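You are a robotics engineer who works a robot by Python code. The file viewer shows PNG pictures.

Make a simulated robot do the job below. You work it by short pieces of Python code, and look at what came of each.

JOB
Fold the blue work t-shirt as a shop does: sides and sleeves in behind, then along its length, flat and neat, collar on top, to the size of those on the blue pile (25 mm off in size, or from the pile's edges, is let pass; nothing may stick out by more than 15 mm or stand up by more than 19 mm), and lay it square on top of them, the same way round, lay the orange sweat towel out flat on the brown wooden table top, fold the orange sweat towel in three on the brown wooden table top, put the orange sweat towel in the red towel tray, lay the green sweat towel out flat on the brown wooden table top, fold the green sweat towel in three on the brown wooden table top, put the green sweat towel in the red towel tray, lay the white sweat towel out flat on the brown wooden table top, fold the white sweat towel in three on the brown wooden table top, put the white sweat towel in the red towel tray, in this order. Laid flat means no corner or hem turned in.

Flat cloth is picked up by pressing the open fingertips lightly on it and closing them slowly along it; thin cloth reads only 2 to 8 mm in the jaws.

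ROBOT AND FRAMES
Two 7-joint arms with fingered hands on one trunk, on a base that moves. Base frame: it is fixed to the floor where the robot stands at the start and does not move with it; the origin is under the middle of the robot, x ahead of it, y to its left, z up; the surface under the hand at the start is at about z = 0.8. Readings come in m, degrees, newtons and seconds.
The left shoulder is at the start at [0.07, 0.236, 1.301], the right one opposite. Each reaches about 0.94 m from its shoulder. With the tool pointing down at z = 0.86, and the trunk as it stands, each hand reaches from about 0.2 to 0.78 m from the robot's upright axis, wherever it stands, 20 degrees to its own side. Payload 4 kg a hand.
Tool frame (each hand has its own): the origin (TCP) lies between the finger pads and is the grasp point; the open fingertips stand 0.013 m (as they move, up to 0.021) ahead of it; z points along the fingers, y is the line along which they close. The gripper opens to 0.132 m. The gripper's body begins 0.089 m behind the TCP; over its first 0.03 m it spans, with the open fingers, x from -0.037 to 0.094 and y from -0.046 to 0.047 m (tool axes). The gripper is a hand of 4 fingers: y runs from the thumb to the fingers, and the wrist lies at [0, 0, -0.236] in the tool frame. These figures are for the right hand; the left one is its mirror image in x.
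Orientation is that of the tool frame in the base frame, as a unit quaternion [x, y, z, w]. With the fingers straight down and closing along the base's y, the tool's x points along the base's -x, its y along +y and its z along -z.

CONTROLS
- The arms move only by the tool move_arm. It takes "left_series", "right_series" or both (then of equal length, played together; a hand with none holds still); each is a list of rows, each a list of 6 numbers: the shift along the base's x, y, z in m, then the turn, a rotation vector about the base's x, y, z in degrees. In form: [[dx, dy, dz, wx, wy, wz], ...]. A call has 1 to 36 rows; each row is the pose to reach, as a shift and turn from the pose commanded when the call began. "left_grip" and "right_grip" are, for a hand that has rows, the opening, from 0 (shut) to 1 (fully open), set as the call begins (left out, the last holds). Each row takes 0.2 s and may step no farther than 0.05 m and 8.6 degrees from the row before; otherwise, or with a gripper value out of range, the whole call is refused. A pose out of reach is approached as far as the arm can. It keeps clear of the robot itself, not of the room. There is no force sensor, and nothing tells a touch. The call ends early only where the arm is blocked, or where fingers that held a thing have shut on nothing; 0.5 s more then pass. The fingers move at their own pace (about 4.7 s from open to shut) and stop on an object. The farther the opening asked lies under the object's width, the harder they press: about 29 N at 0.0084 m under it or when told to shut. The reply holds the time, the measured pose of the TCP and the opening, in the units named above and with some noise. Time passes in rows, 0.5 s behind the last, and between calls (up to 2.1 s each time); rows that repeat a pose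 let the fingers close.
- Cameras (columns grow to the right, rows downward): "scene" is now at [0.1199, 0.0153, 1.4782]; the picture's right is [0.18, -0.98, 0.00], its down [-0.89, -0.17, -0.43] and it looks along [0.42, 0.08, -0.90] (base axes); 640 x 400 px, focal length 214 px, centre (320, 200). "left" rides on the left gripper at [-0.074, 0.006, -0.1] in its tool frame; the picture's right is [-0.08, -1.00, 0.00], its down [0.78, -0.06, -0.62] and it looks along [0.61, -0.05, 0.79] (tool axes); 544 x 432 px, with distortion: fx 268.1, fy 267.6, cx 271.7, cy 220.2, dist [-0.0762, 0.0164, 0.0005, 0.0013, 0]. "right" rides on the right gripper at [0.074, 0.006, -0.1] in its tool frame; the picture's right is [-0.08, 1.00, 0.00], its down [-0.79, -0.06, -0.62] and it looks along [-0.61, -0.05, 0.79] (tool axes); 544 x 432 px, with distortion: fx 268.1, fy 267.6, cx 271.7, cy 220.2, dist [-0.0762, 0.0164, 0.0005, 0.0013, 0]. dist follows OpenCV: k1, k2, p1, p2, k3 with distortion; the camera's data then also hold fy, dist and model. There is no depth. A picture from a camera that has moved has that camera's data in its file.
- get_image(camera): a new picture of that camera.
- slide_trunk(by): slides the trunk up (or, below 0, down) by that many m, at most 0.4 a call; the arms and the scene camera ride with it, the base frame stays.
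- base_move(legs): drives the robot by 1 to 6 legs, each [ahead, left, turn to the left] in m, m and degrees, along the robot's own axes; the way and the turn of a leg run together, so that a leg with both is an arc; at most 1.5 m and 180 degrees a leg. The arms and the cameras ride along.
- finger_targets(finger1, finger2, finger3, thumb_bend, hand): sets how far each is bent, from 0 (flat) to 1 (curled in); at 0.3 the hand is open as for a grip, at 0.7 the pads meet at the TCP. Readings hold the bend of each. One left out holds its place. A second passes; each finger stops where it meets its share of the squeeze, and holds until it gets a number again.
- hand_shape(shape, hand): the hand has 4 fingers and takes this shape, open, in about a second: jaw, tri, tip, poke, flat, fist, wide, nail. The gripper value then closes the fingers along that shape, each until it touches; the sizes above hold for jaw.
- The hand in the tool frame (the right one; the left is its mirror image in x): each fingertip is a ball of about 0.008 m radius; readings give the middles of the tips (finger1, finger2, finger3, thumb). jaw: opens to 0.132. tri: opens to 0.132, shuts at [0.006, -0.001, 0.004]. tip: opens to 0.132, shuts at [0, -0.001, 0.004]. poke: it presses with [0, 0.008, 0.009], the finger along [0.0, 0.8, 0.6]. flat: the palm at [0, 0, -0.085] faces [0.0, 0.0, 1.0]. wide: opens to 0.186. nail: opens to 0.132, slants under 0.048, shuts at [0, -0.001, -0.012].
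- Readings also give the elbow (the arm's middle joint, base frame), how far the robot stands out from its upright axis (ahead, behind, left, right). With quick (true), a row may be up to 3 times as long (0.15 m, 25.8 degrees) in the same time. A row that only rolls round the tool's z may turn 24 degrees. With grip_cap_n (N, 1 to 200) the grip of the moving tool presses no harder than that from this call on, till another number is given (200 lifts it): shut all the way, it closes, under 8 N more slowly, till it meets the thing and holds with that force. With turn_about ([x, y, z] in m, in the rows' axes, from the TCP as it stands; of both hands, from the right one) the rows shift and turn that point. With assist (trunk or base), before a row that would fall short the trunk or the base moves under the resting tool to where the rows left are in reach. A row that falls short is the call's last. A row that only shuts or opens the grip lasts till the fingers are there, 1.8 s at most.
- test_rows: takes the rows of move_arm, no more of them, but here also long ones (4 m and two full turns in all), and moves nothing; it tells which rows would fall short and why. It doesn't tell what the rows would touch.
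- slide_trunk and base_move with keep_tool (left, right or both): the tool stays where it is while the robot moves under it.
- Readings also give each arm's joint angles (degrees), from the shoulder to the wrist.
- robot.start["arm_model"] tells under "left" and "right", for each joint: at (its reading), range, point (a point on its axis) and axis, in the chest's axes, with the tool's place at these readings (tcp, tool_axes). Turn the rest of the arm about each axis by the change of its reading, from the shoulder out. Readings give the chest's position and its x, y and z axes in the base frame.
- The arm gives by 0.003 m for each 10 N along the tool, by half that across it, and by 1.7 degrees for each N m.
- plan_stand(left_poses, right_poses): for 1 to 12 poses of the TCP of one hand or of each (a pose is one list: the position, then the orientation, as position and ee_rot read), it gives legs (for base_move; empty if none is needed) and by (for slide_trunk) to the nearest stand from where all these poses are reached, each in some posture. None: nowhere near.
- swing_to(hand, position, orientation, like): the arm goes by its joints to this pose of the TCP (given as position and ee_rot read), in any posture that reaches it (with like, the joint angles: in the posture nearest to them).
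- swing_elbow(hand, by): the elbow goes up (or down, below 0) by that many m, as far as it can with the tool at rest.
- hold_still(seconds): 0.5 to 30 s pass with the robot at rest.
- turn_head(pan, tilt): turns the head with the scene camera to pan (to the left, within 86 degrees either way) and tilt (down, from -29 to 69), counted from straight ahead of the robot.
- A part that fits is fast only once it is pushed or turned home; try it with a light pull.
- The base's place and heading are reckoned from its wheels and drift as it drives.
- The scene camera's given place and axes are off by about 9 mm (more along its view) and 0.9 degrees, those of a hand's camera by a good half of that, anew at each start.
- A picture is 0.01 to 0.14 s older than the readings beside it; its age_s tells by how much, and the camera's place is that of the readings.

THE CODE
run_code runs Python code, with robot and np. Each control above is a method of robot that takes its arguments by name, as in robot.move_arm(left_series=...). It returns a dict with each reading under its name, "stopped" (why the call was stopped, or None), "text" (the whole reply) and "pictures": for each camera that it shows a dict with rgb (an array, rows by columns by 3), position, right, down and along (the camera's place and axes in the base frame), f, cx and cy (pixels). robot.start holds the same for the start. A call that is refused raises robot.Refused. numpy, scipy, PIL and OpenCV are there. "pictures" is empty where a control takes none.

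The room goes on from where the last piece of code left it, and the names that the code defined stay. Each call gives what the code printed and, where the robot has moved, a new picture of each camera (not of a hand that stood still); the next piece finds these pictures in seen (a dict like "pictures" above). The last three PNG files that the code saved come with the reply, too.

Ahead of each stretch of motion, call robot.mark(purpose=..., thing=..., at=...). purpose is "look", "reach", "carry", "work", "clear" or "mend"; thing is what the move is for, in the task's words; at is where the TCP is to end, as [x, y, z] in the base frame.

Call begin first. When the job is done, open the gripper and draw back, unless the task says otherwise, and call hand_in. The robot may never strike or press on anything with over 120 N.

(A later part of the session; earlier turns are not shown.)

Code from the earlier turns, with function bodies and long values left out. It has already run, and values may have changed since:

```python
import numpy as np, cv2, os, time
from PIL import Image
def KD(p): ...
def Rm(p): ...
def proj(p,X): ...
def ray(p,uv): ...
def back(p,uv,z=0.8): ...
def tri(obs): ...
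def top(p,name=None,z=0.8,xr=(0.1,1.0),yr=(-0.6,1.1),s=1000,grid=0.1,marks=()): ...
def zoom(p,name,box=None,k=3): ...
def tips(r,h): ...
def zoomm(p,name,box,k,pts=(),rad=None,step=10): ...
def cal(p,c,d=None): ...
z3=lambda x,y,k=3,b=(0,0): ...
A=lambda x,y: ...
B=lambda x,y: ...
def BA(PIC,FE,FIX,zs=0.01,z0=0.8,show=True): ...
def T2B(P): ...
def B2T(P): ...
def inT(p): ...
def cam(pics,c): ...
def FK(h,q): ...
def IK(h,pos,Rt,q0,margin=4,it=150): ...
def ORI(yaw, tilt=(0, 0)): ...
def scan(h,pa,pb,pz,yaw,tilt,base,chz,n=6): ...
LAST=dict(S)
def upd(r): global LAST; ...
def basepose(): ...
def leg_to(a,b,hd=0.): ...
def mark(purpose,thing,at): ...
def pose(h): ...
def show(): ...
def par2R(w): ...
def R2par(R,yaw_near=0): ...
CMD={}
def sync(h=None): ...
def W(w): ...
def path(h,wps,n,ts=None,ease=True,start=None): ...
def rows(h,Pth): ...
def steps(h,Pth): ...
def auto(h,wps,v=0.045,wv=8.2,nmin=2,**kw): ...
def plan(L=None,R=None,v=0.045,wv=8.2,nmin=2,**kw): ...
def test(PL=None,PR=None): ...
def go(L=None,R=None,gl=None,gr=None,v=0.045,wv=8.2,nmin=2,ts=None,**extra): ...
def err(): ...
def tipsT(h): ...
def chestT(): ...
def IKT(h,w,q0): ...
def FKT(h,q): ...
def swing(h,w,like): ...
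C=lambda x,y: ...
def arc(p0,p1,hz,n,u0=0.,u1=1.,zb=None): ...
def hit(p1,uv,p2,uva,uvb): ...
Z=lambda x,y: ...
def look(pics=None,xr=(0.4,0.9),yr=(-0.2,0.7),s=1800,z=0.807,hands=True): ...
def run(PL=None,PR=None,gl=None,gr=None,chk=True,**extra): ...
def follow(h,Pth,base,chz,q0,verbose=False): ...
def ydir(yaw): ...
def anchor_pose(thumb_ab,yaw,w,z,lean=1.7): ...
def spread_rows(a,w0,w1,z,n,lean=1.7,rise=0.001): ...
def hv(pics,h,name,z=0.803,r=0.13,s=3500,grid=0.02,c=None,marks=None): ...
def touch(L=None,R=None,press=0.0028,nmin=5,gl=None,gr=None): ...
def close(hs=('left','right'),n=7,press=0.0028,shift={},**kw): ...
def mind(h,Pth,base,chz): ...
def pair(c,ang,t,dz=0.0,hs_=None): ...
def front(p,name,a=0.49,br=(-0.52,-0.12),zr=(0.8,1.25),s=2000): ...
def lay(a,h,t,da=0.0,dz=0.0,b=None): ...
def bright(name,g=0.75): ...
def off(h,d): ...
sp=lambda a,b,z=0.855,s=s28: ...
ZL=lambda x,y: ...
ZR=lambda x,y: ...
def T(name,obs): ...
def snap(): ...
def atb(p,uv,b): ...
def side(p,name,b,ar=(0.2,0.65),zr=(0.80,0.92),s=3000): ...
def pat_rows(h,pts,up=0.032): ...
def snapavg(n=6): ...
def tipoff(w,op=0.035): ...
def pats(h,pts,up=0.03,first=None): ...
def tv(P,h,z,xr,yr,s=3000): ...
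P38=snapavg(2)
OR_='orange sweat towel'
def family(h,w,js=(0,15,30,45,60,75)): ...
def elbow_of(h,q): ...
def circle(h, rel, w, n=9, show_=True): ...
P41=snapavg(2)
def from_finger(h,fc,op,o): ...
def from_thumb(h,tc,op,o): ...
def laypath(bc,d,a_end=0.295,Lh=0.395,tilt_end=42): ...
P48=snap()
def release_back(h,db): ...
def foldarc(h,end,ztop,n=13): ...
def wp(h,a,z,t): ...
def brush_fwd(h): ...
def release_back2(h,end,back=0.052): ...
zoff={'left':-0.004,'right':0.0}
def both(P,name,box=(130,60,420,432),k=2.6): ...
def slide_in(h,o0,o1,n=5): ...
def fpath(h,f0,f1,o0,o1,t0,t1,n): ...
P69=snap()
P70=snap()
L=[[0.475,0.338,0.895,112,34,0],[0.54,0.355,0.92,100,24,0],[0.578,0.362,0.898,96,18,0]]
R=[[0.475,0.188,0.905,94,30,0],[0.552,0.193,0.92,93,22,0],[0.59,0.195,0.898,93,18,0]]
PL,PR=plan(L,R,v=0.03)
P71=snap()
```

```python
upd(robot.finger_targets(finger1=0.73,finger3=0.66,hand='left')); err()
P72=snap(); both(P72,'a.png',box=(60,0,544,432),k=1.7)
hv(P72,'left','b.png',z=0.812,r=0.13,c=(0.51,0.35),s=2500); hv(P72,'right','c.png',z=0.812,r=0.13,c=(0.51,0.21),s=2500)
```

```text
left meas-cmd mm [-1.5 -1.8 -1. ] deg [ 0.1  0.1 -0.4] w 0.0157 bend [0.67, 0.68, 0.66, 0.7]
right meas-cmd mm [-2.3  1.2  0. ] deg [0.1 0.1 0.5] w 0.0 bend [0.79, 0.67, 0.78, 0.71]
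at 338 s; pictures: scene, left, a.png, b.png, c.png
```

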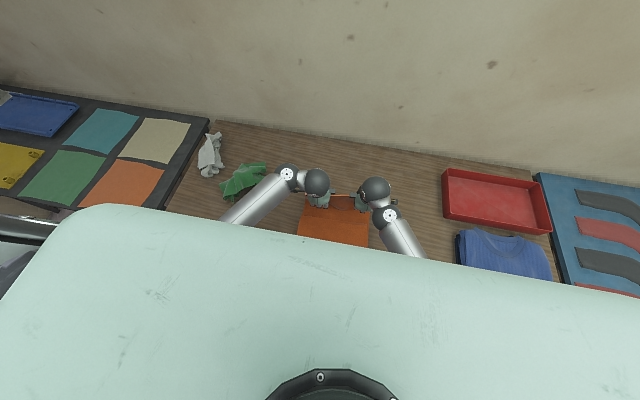

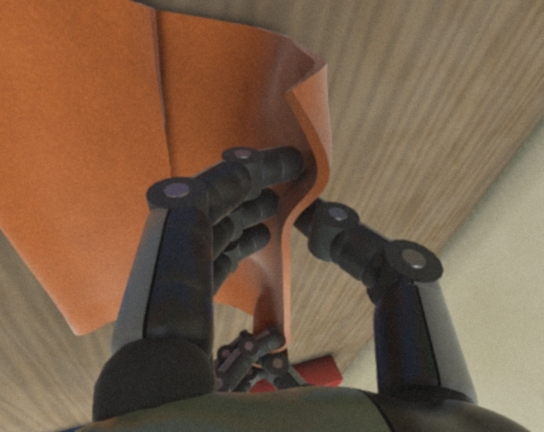

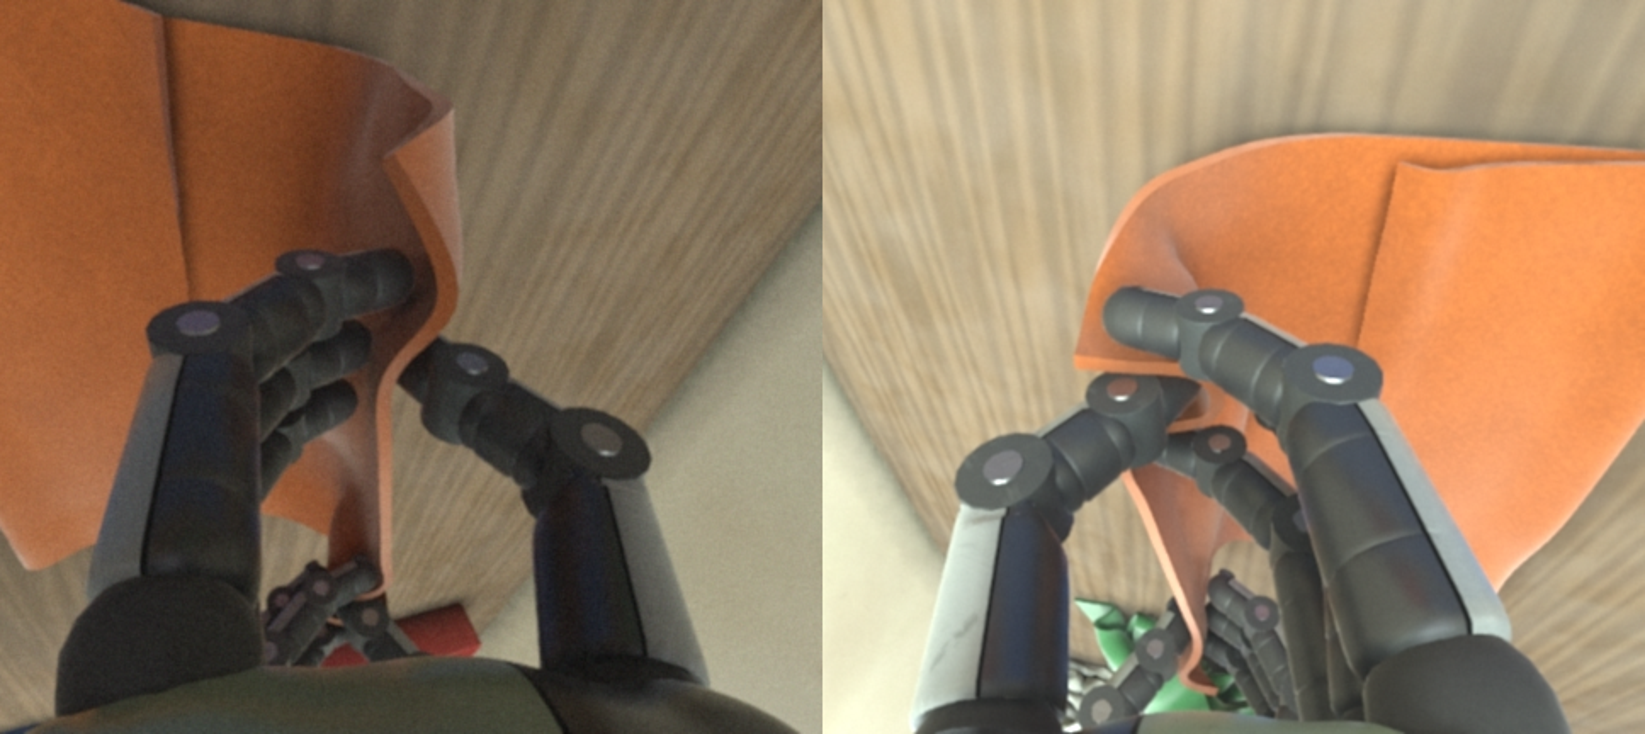

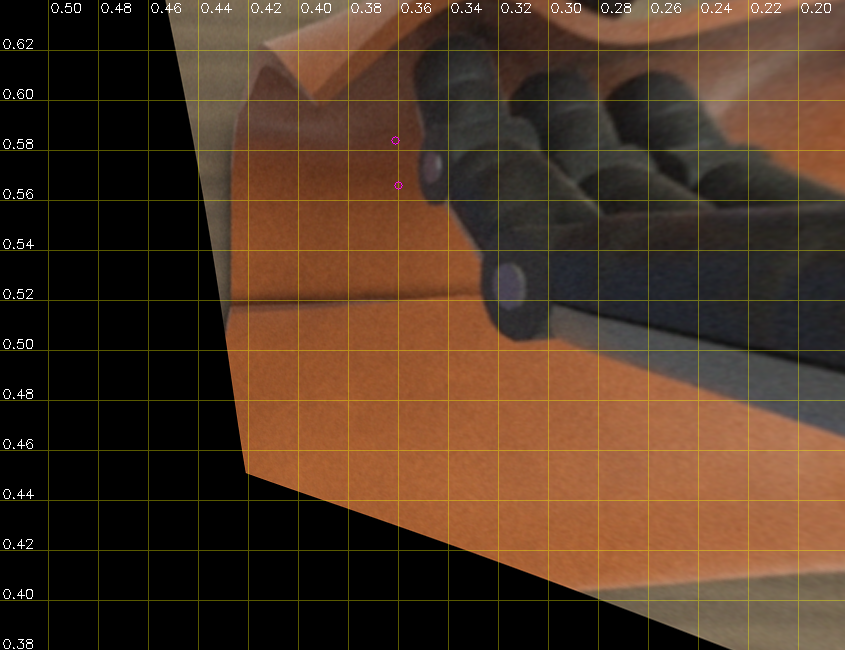

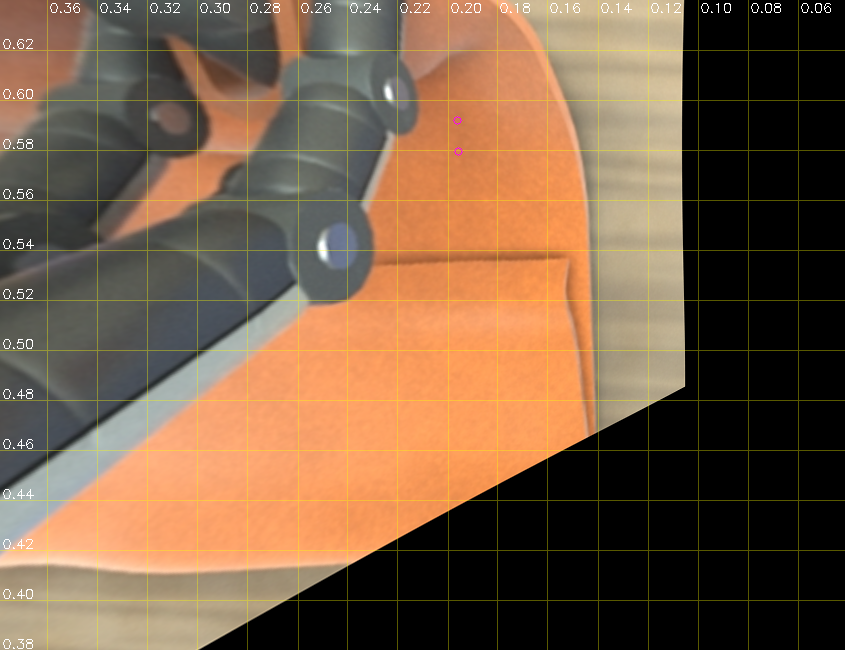

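```python
mark('work',OR_,[0.484,0.19,0.853])
L=[[0.535,0.361,0.905,95,23,0],[0.492,0.360,0.882,94,31,0],[0.468,0.359,0.85,94,35,0]]
R=[[0.55,0.195,0.907,93,23,0],[0.508,0.193,0.885,93,31,0],[0.484,0.192,0.853,93,35,0]]
go(L,R,v=0.028); err()
P73=snap(); both(P73,'a.png',box=(60,0,544,432),k=1.7)
top(cam(P73,'scene'),'b.png',z=0.814,xr=(0.42,0.62),yr=(0.1,0.5),s=2500,grid=0.02)
Image.fromarray(np.hstack([tv(P73,'left',0.814,(0.37,0.6),(0.33,0.47),3000),tv(P73,'right',0.814,(0.37,0.6),(0.10,0.24),3000)])).save('c.png')
```

```text
left meas-cmd mm [-1.3 -4.9  1.1] deg [ 0.1 -0.2 -0.4] w 0.0105 bend [0.72, 0.69, 0.66, 0.7]
right meas-cmd mm [-1.3  1.1  0.9] deg [-0.1 -0.1  0.5] w 0.0 bend [0.79, 0.67, 0.78, 0.71]
at 340 s; pictures: scene, right, left, b.png, t.png, c.png
```

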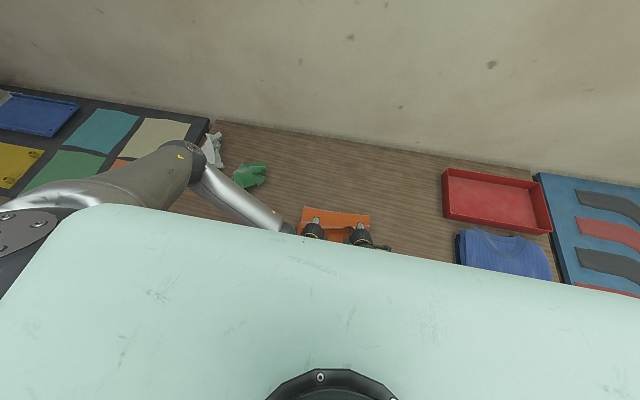

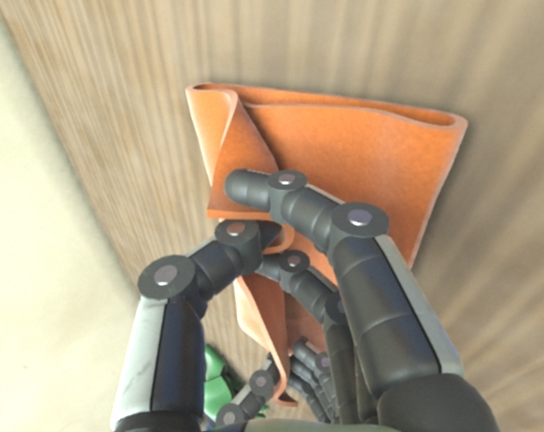

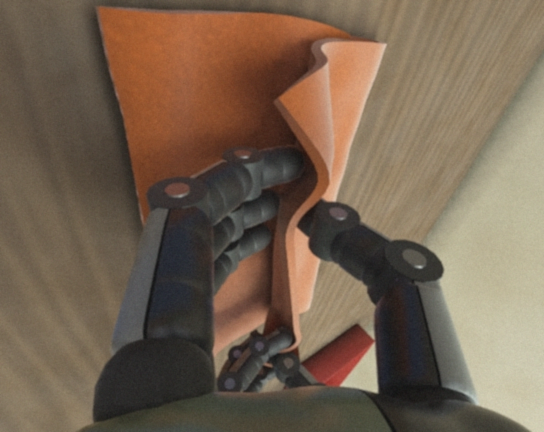

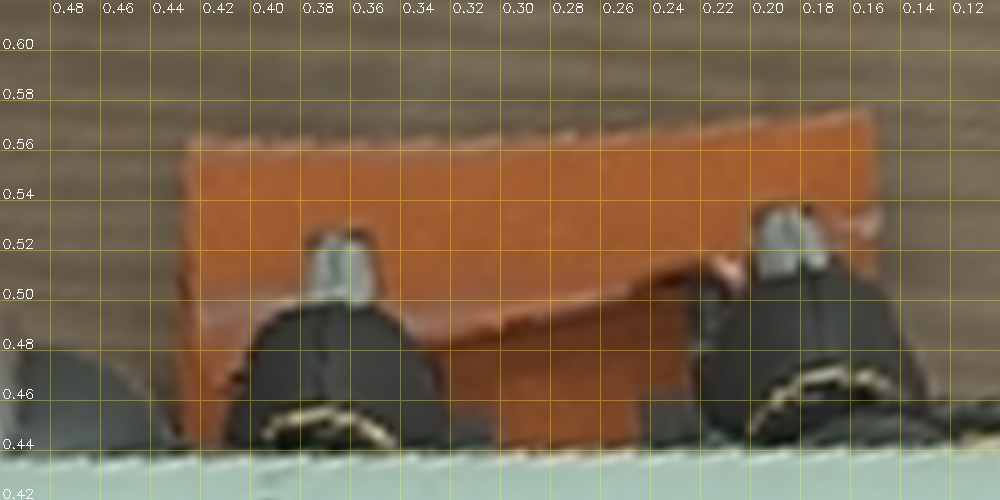

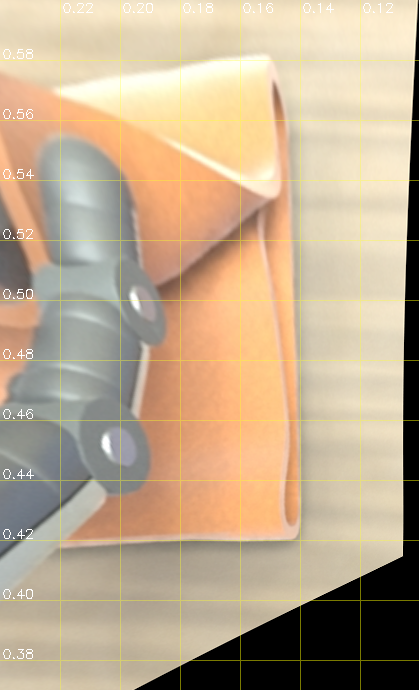

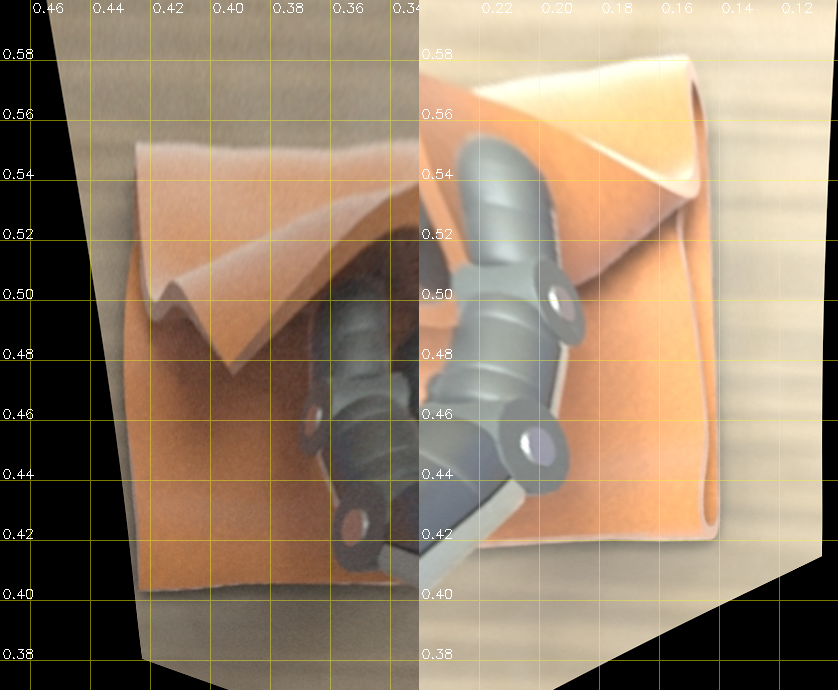

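```python
go([off('left',[-0.026,-0.003,0])],[off('right',[-0.026,-0.001,0])],nmin=2)
mark('clear',OR_,[0.42,0.19,0.89])
def release_back3(h,end,back=0.05):
    c=CMD[h].copy()
    P=[c+W([0.003,0,0.001]),c+W([0.005,0,0.002,0,-2]),c+W([0.002,0,0.002,0,-5]),c+W([-0.008,0,0.001,0,-9]),c+W([-0.022,0,0.0,0,-13]),c+W([-0.037,0,-0.001,0,-17]),c+W([-back,0,0.003,0,-20])]
    Q=path(h,[c+W([-back-0.002,0,0.025,0,-23]),end],4,start=P[-1])
    return np.r_[P,Q]
PL=release_back3('left',[0.415,0.372,0.89,93,11,0]); PR=release_back3('right',[0.428,0.19,0.893,93,11,0])
run(PL,PR,gl=0.044,gr=0.044); show()
P74=snapavg(2)
hv(P74,'left','a.png',z=0.817,r=0.11,c=(0.46,0.37),s=3500); hv(P74,'right','b.png',z=0.817,r=0.11,c=(0.46,0.2),s=3500)
```

```text
left [0.4145 0.3707 0.8901] y [-0.98 -0.05 -0.19] z [ 0.19 -0.   -0.98] w 0.043 jaw [-13.7, 19.5, -33.3, 119.6, -40.0, -87.6, -99.3] elb [0.13 0.62 1.12]
right [0.4265 0.189  0.8935] y [-0.98 -0.05 -0.19] z [ 0.19 -0.   -0.98] w 0.0444 jaw [-11.3, 24.9, -46.5, 120.7, 14.2, -87.7, -145.5] elb [ 0.14 -0.08  1.12]
base [0.1136 0.2809 0.5572] chest 1.4476 t 343.4
at 343 s; pictures: scene, right, left, a.png, b.png
```

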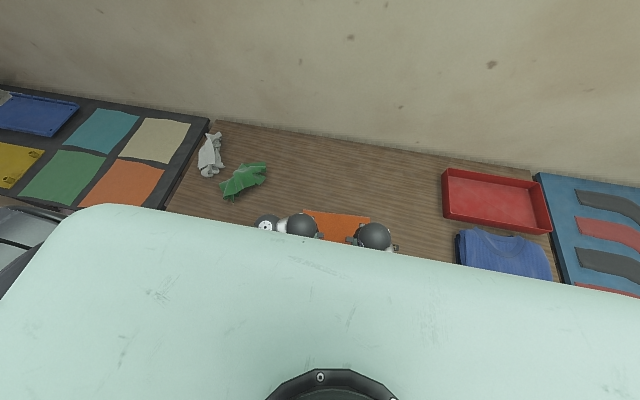

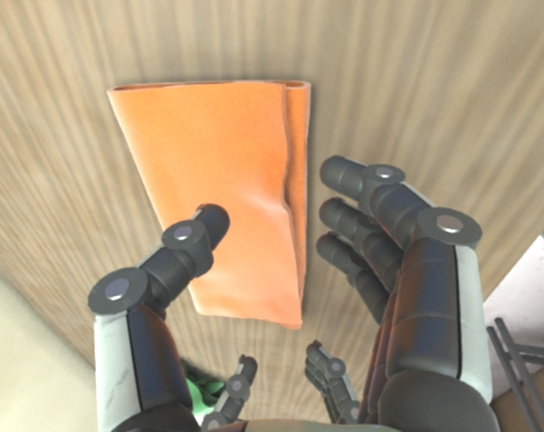

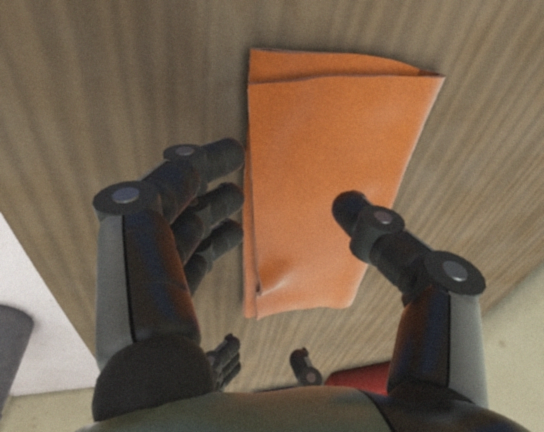

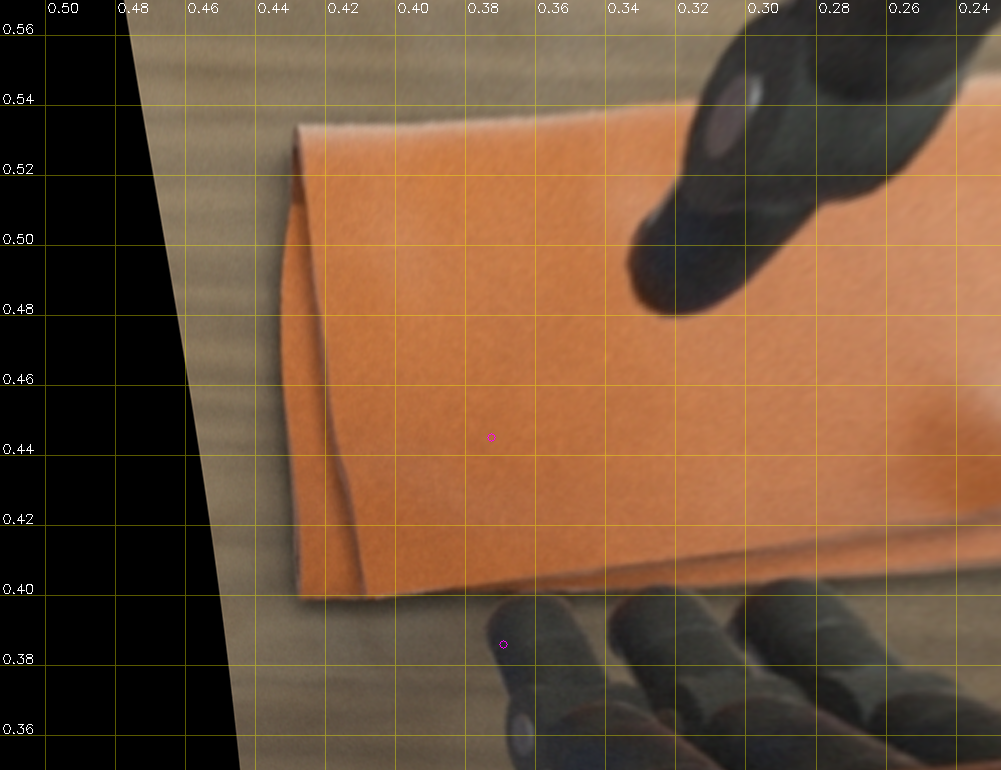

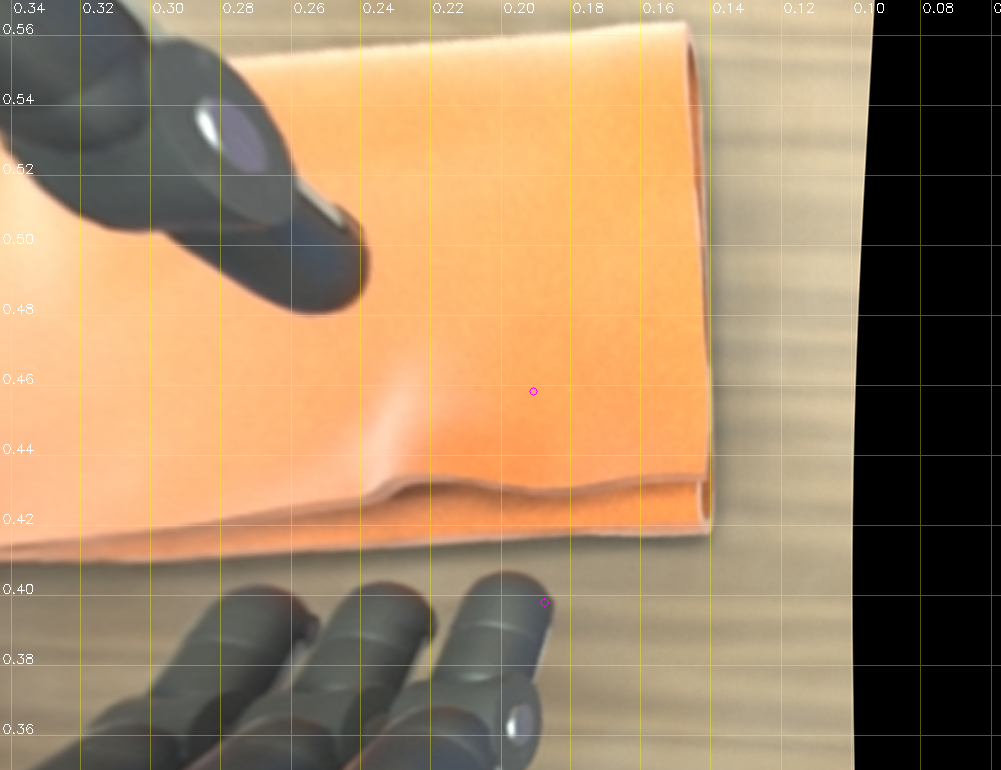

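```python
o=[95,11,0]
wl=from_finger('left',[0.3875,0.372,0.8065+zoff['left']],0.044,o); wr=from_finger('right',[0.405,0.184,0.8065],0.044,o)
mark('reach',OR_,wr[:3])
go([wl+W([0,0,0.025]),wl],[wr+W([0,0,0.025]),wr],nmin=4,ts=[0.55,1]); err()
P75=snap()
def close2(n=9,press=0.0025,shift=0.008,g=0.004,u=(1,0.08)):
    P={}
    for h in('left','right'):
        w=CMD[h].copy(); w[2]=pose(h)[0][2]-press; P[h]=np.array([w]*n)
        k=np.minimum(np.arange(1,n+1)/7,1)
        P[h][:,0]+=k*shift*u[0]; P[h][:,1]+=k*shift*u[1]
        P[h][:,2]-=k*0.0025   # the finger side rises as a tilted hand shuts
    run(P['left'],P['right'],gl=g,gr=g); err()
close2()
P76=snap()
Image.fromarray(np.vstack([np.hstack([P['left']['rgb'][40:330,130:460],P['right']['rgb'][40:330,90:420]]) for P in(P75,P76)])).resize((1320,1160),Image.BICUBIC).save('c.png')
```

```text
left meas-cmd mm [-1.1 -0.9  3.3] deg [ 0.2  0.1 -0.1] w 0.0434 bend [0.57, 0.57, 0.57, 0.57]
right meas-cmd mm [-1.6 -0.7  1.4] deg [-0.1 -0.1 -0.3] w 0.0444 bend [0.57, 0.57, 0.57, 0.56]
left meas-cmd mm [ 0.4 -1.4  2.1] deg [-0.1 -0.2 -0. ] w 0.0123 bend [0.72, 0.69, 0.71, 0.66]
right meas-cmd mm [-0.7  1.2  2.2] deg [-0.  -0.1 -0.1] w 0.0133 bend [0.73, 0.7, 0.72, 0.66]
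at 347 s; pictures: scene, right, left, c.png
```

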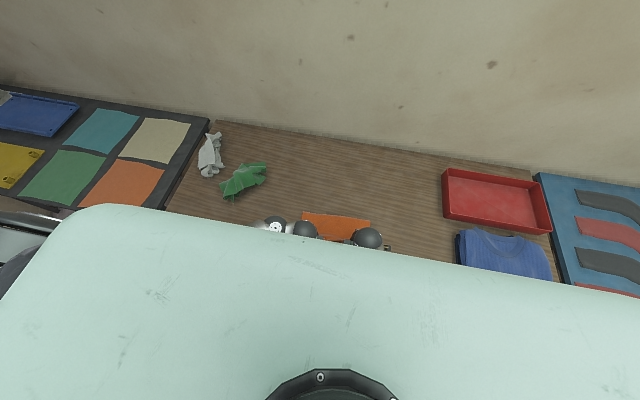

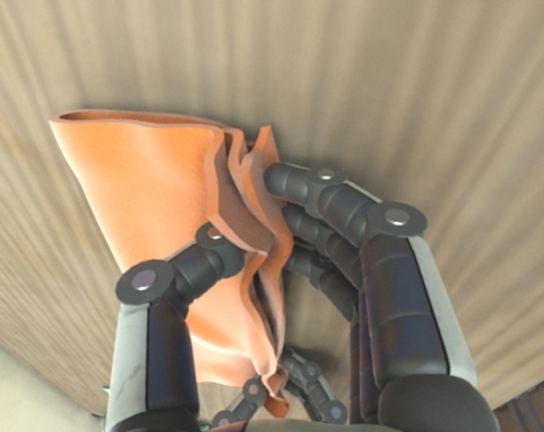

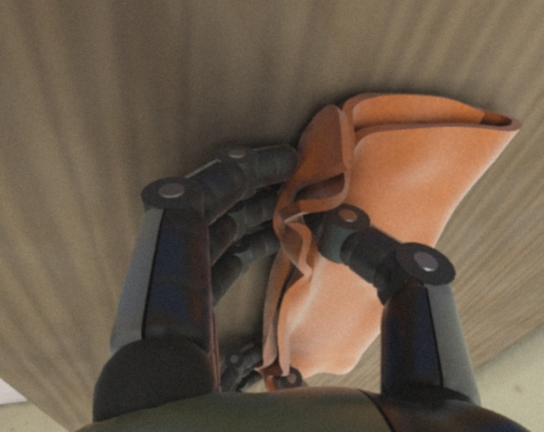

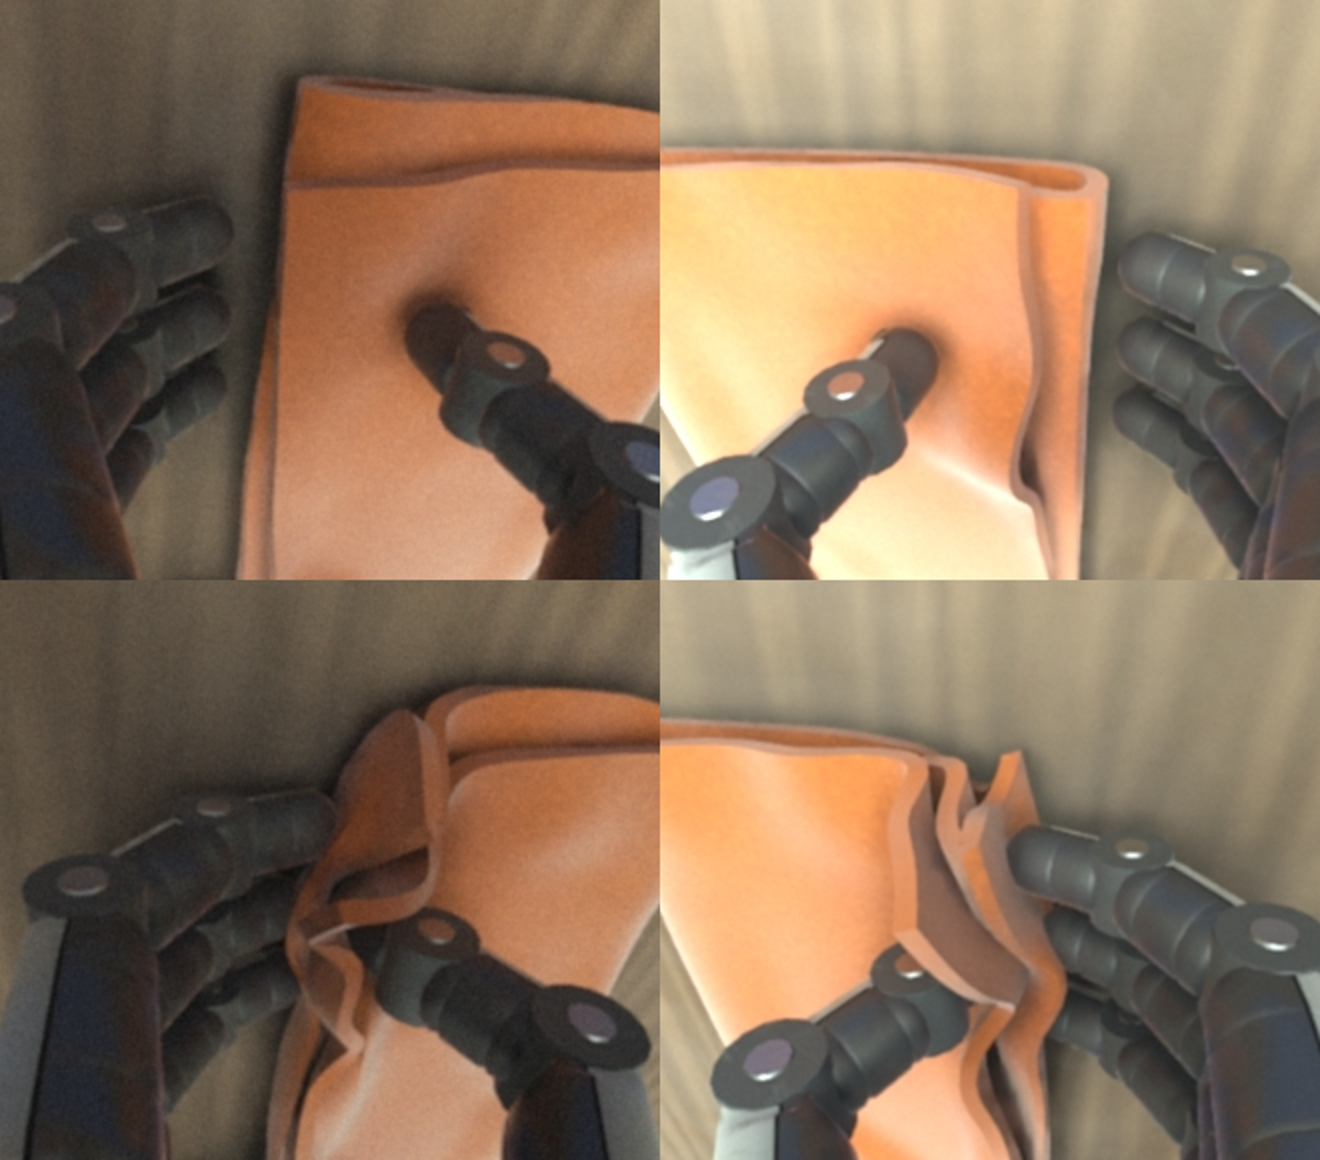

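```python
mark('carry',OR_,[0.56,0.19,1.03])
cl,cr=CMD['left'].copy(),CMD['right'].copy()
go([cl+W([0.012,0,0.04,0,3]),[0.50,0.379,0.95,92,26,0],[0.56,0.379,1.03,90,40,0]],[cr+W([0.012,0,0.04,0,3]),[0.508,0.192,0.953,92,26,0],[0.56,0.192,1.033,90,40,0]],v=0.04); err(); show()
P77=snap(); both(P77,'a.png',box=(0,0,544,432),k=1.5)
pr=cam(P38,'right'); print(back(pr,[(203,23),(237,19)],0.0))
pl=cam(P41,'left'); print(back(pl,[(287,42)],0.0))
print([ (k,LAST[k]) for k in LAST if 'stand' in k or 'out' in k])
```

```text
left meas-cmd mm [-0.1 -1.6  0.9] deg [-0.1 -0.   0.1] w 0.0088 bend [0.72, 0.69, 0.7, 0.67]
right meas-cmd mm [-0.5  0.7  0.7] deg [-0.1 -0.1  0.1] w 0.0115 bend [0.73, 0.7, 0.72, 0.66]
left [0.5599 0.3774 1.0309] y [-0.77 -0.   -0.64] z [ 0.64 -0.   -0.77] w 0.0088 jaw [21.9, 37.6, -59.9, 129.6, -35.0, -87.7, -78.7] elb [0.3  0.71 1.18]
right [0.5595 0.1927 1.0337] y [-0.76 -0.   -0.64] z [ 0.64  0.   -0.76] w 0.0115 jaw [38.9, 42.4, -88.5, 130.6, 13.8, -88.3, -104.8] elb [ 0.36 -0.16  1.23]
base [0.1136 0.2809 0.5572] chest 1.4475 t 349.1
[[ 0.30164244 -0.64574868  0.        ]
 [ 0.29881075 -0.5353974   0.        ]]
[[0.32003575 0.95071459 0.        ]]
[('stands out', [0.47, 0.29, 0.5, 0.51]), ("left joints allow a turn about the tool's z of", [110.0, -310.0]), ("right joints allow a turn about the tool's z of", [310.0, -110.0]), ('left hand out of reach, approached as far as the arm can', 'row 10 (row 10: joint 4 at its end (1 is at the shoulder); short by 0.01 m and 2.0 degrees)')]
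at 351 s; pictures: scene, right, left, a.png
```

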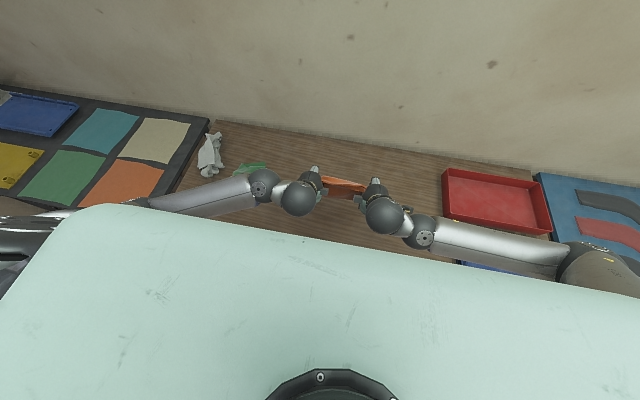

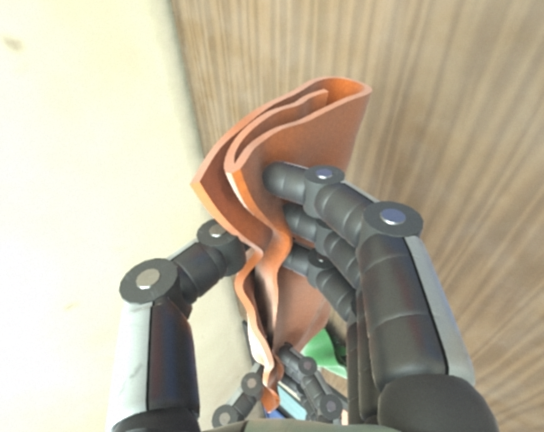

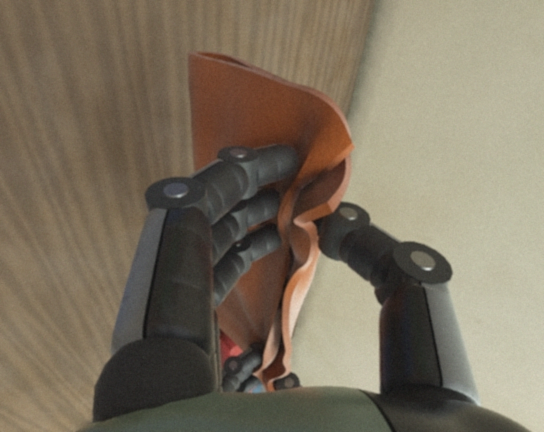

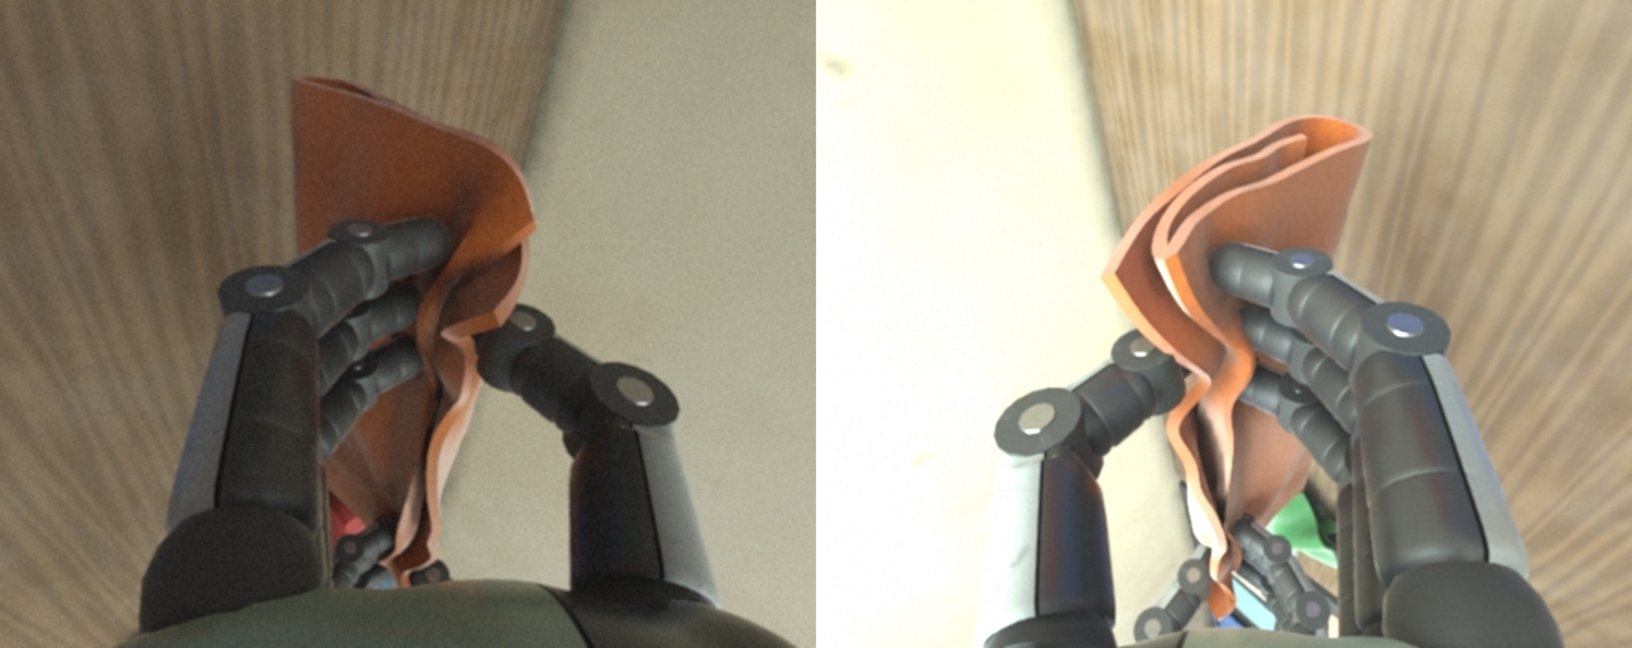

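```python
mark('carry',OR_,[0.72,-0.41,0.87])
upd(robot.base_move(legs=[leg_to(0.09,-0.22,0.0)])); sync(); show()
P78=snapavg(2)
top(cam(P78,'scene'),'a.png',z=0.857,xr=(0.55,0.95),yr=(-0.6,-0.05),s=2000,grid=0.02)
top(cam(P48,'scene'),'b.png',z=0.857,xr=(0.55,0.95),yr=(-0.6,-0.05),s=2000,grid=0.02)
def joints_tool(P,h,uvs,x):
    p=cam(P,h); c,R=pose(h); out=[]
    C=R.inv().apply(p['position']-c)
    for uv in uvs:
        d=R.inv().apply(ray(p,[uv])[0]); t=(x-C[0])/d[0]; out.append(np.round(C+t*d,4).tolist())
    return out
print('op .044',joints_tool(P78,'right',[(384,173),(450,225)],0.033))
print('op .011',joints_tool(P78,'right',[(324,175),(394,216)],0.033))
```

```text
left [ 0.5353 -0.1455  1.0311] y [-0.77  0.01 -0.64] z [ 0.64 -0.01 -0.77] w 0.0066 jaw [22.0, 37.6, -60.0, 129.6, -35.0, -87.7, -78.5] elb [0.28 0.19 1.18]
right [ 0.5327 -0.3314  1.0342] y [-0.76  0.01 -0.64] z [ 0.64 -0.01 -0.76] w 0.0038 jaw [38.6, 42.5, -88.2, 130.6, 14.0, -88.2, -105.1] elb [ 0.33 -0.68  1.23]
base [ 0.0859 -0.2345 -0.2428] chest 1.4474 t 355.6
op .044 [[0.033, 0.0429, -0.0172], [0.033, 0.0511, -0.0469]]
op .011 [[0.033, 0.0218, -0.0169], [0.033, 0.0377, -0.0421]]
at 357 s; pictures: scene, right, left, a.png, b.png
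```

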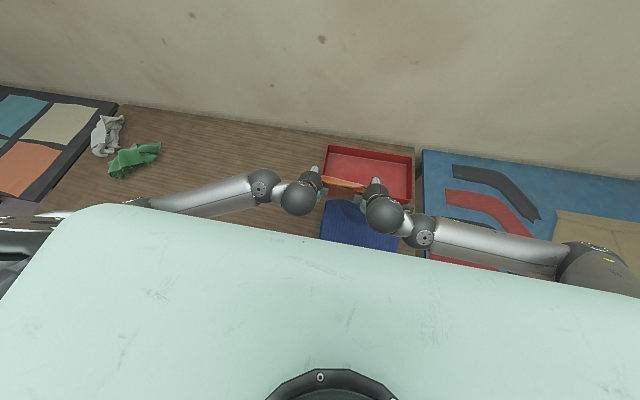

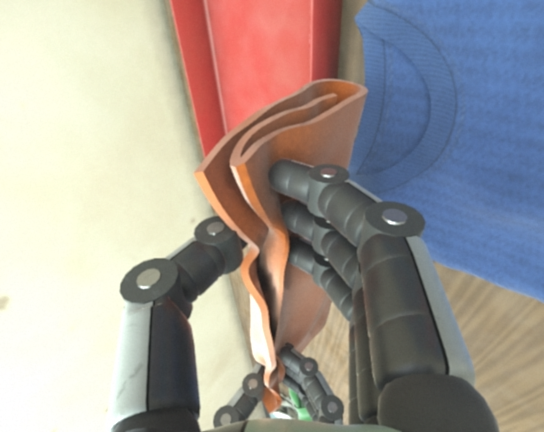

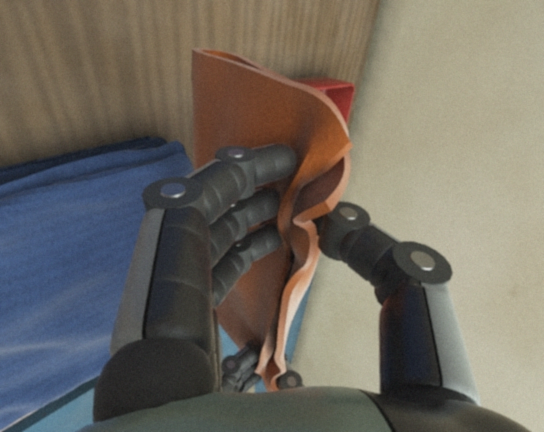

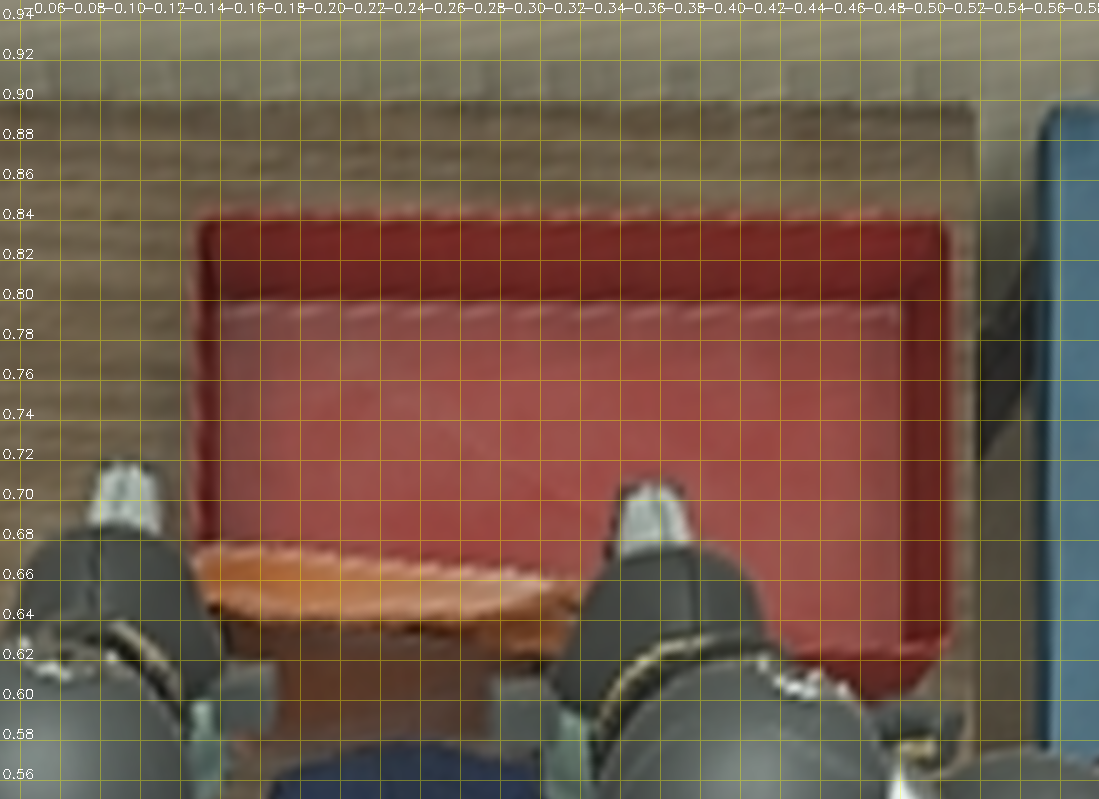

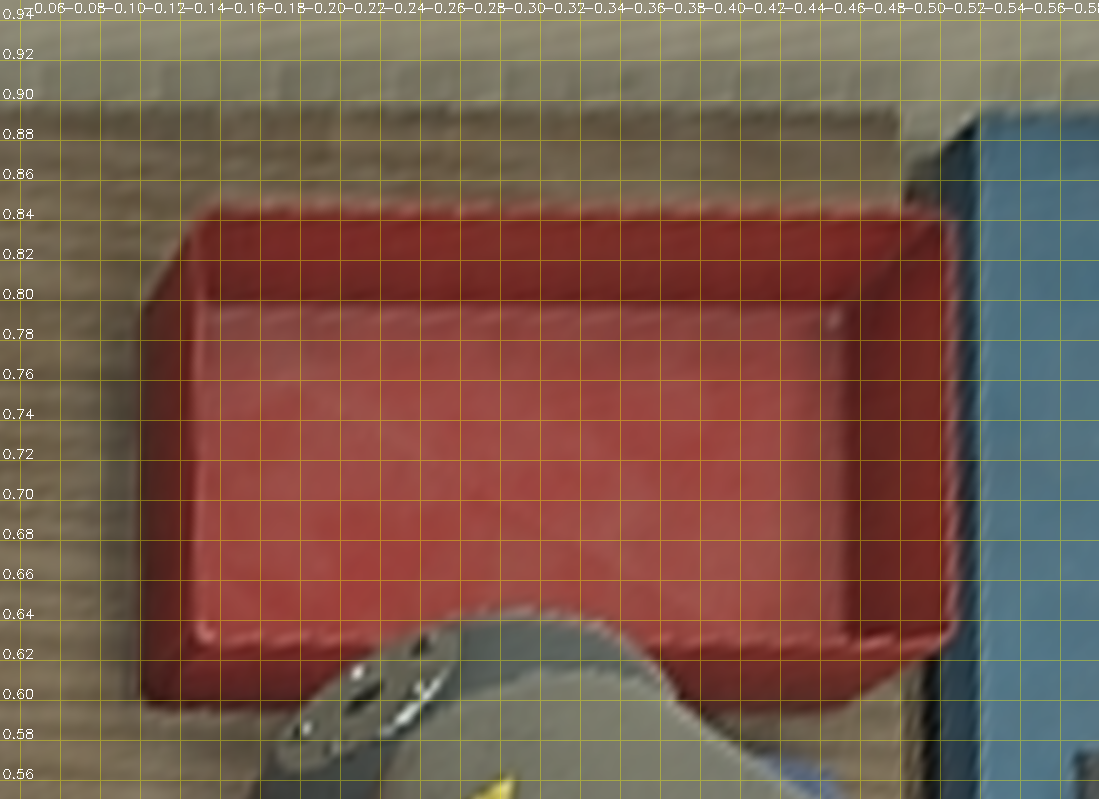

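```python
pl,pr=cam(P78,'left'),cam(P78,'right')
print(pl['position'],pr['position'])
for z in(0.895,0.91,0.925): print(z,np.round(back(pl,[(194,49)],z),3),np.round(back(pr,[(366,88),(335,80)],z),3))
print(hit(pr,(366,88),pl,(218,318),(240,345)))
```

```text
[ 0.45660913 -0.07087539  1.10301554] [ 0.46089962 -0.40949228  1.10709814]
0.895 [[ 0.558 -0.095  0.895]] [[ 0.553 -0.364  0.895]
 [ 0.58  -0.368  0.895]]
0.91 [[ 0.551 -0.093  0.91 ]] [[ 0.546 -0.368  0.91 ]
 [ 0.572 -0.371  0.91 ]]
0.925 [[ 0.543 -0.091  0.925]] [[ 0.54  -0.371  0.925]
 [ 0.563 -0.374  0.925]]
[ 0.53620522 -0.37253941  0.93350297]
at 357 s; pictures: none, as the robot has not moved
```

```python
def traypath(dz=0.0,bl=-0.231,br=-0.417):
    pts=[(0.66,1.02,40,0.7),(0.765,1.0,42,1),(0.796,0.957,42,1),(0.785,0.92,38,1),(0.745,0.878,32,1),(0.714,0.852,28,1)]
    out=[]
    for h,b,o in(('left',bl,-0.003),('right',br,0)):
        b0=CMD[h][1]; out.append([[a,b0+(b-b0)*k,z+o+(dz if i>1 else dz*0.5),90,t,0] for i,(a,z,t,k) in enumerate(pts)])
    return out
L,R=traypath()
go(L,R,v=0.035); err(); show()
P79=snap(); both(P79,'a.png',box=(0,0,544,432),k=1.5)
top(cam(P79,'scene'),'b.png',z=0.82,xr=(0.55,0.95),yr=(-0.6,-0.05),s=2000,grid=0.02)
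```

```text
left meas-cmd mm [-0.5  0.8  0.7] deg [ 0.1 -0.   0.2] w 0.0063 bend [0.7, 0.68, 0.7, 0.68]
right meas-cmd mm [-0.4  0.1 -0.4] deg [-0.   0.2  0. ] w 0.0038 bend [0.7, 0.68, 0.69, 0.67]
left [ 0.7135 -0.2302  0.8497] y [-0.88 -0.   -0.47] z [ 0.47  0.   -0.88] w 0.0063 jaw [41.6, 9.1, -70.4, 61.7, -27.8, -54.8, -86.4] elb [0.4  0.02 1.2 ]
right [ 0.7136 -0.4169  0.8516] y [-0.88 -0.   -0.47] z [ 0.47  0.   -0.88] w 0.0038 jaw [14.4, 12.6, -23.2, 76.7, -11.7, -58.5, -144.8] elb [ 0.27 -0.53  1.12]
base [ 0.0859 -0.2345 -0.2428] chest 1.4476 t 361.1
at 361 s; pictures: scene, right, left, a.png, b.png
```

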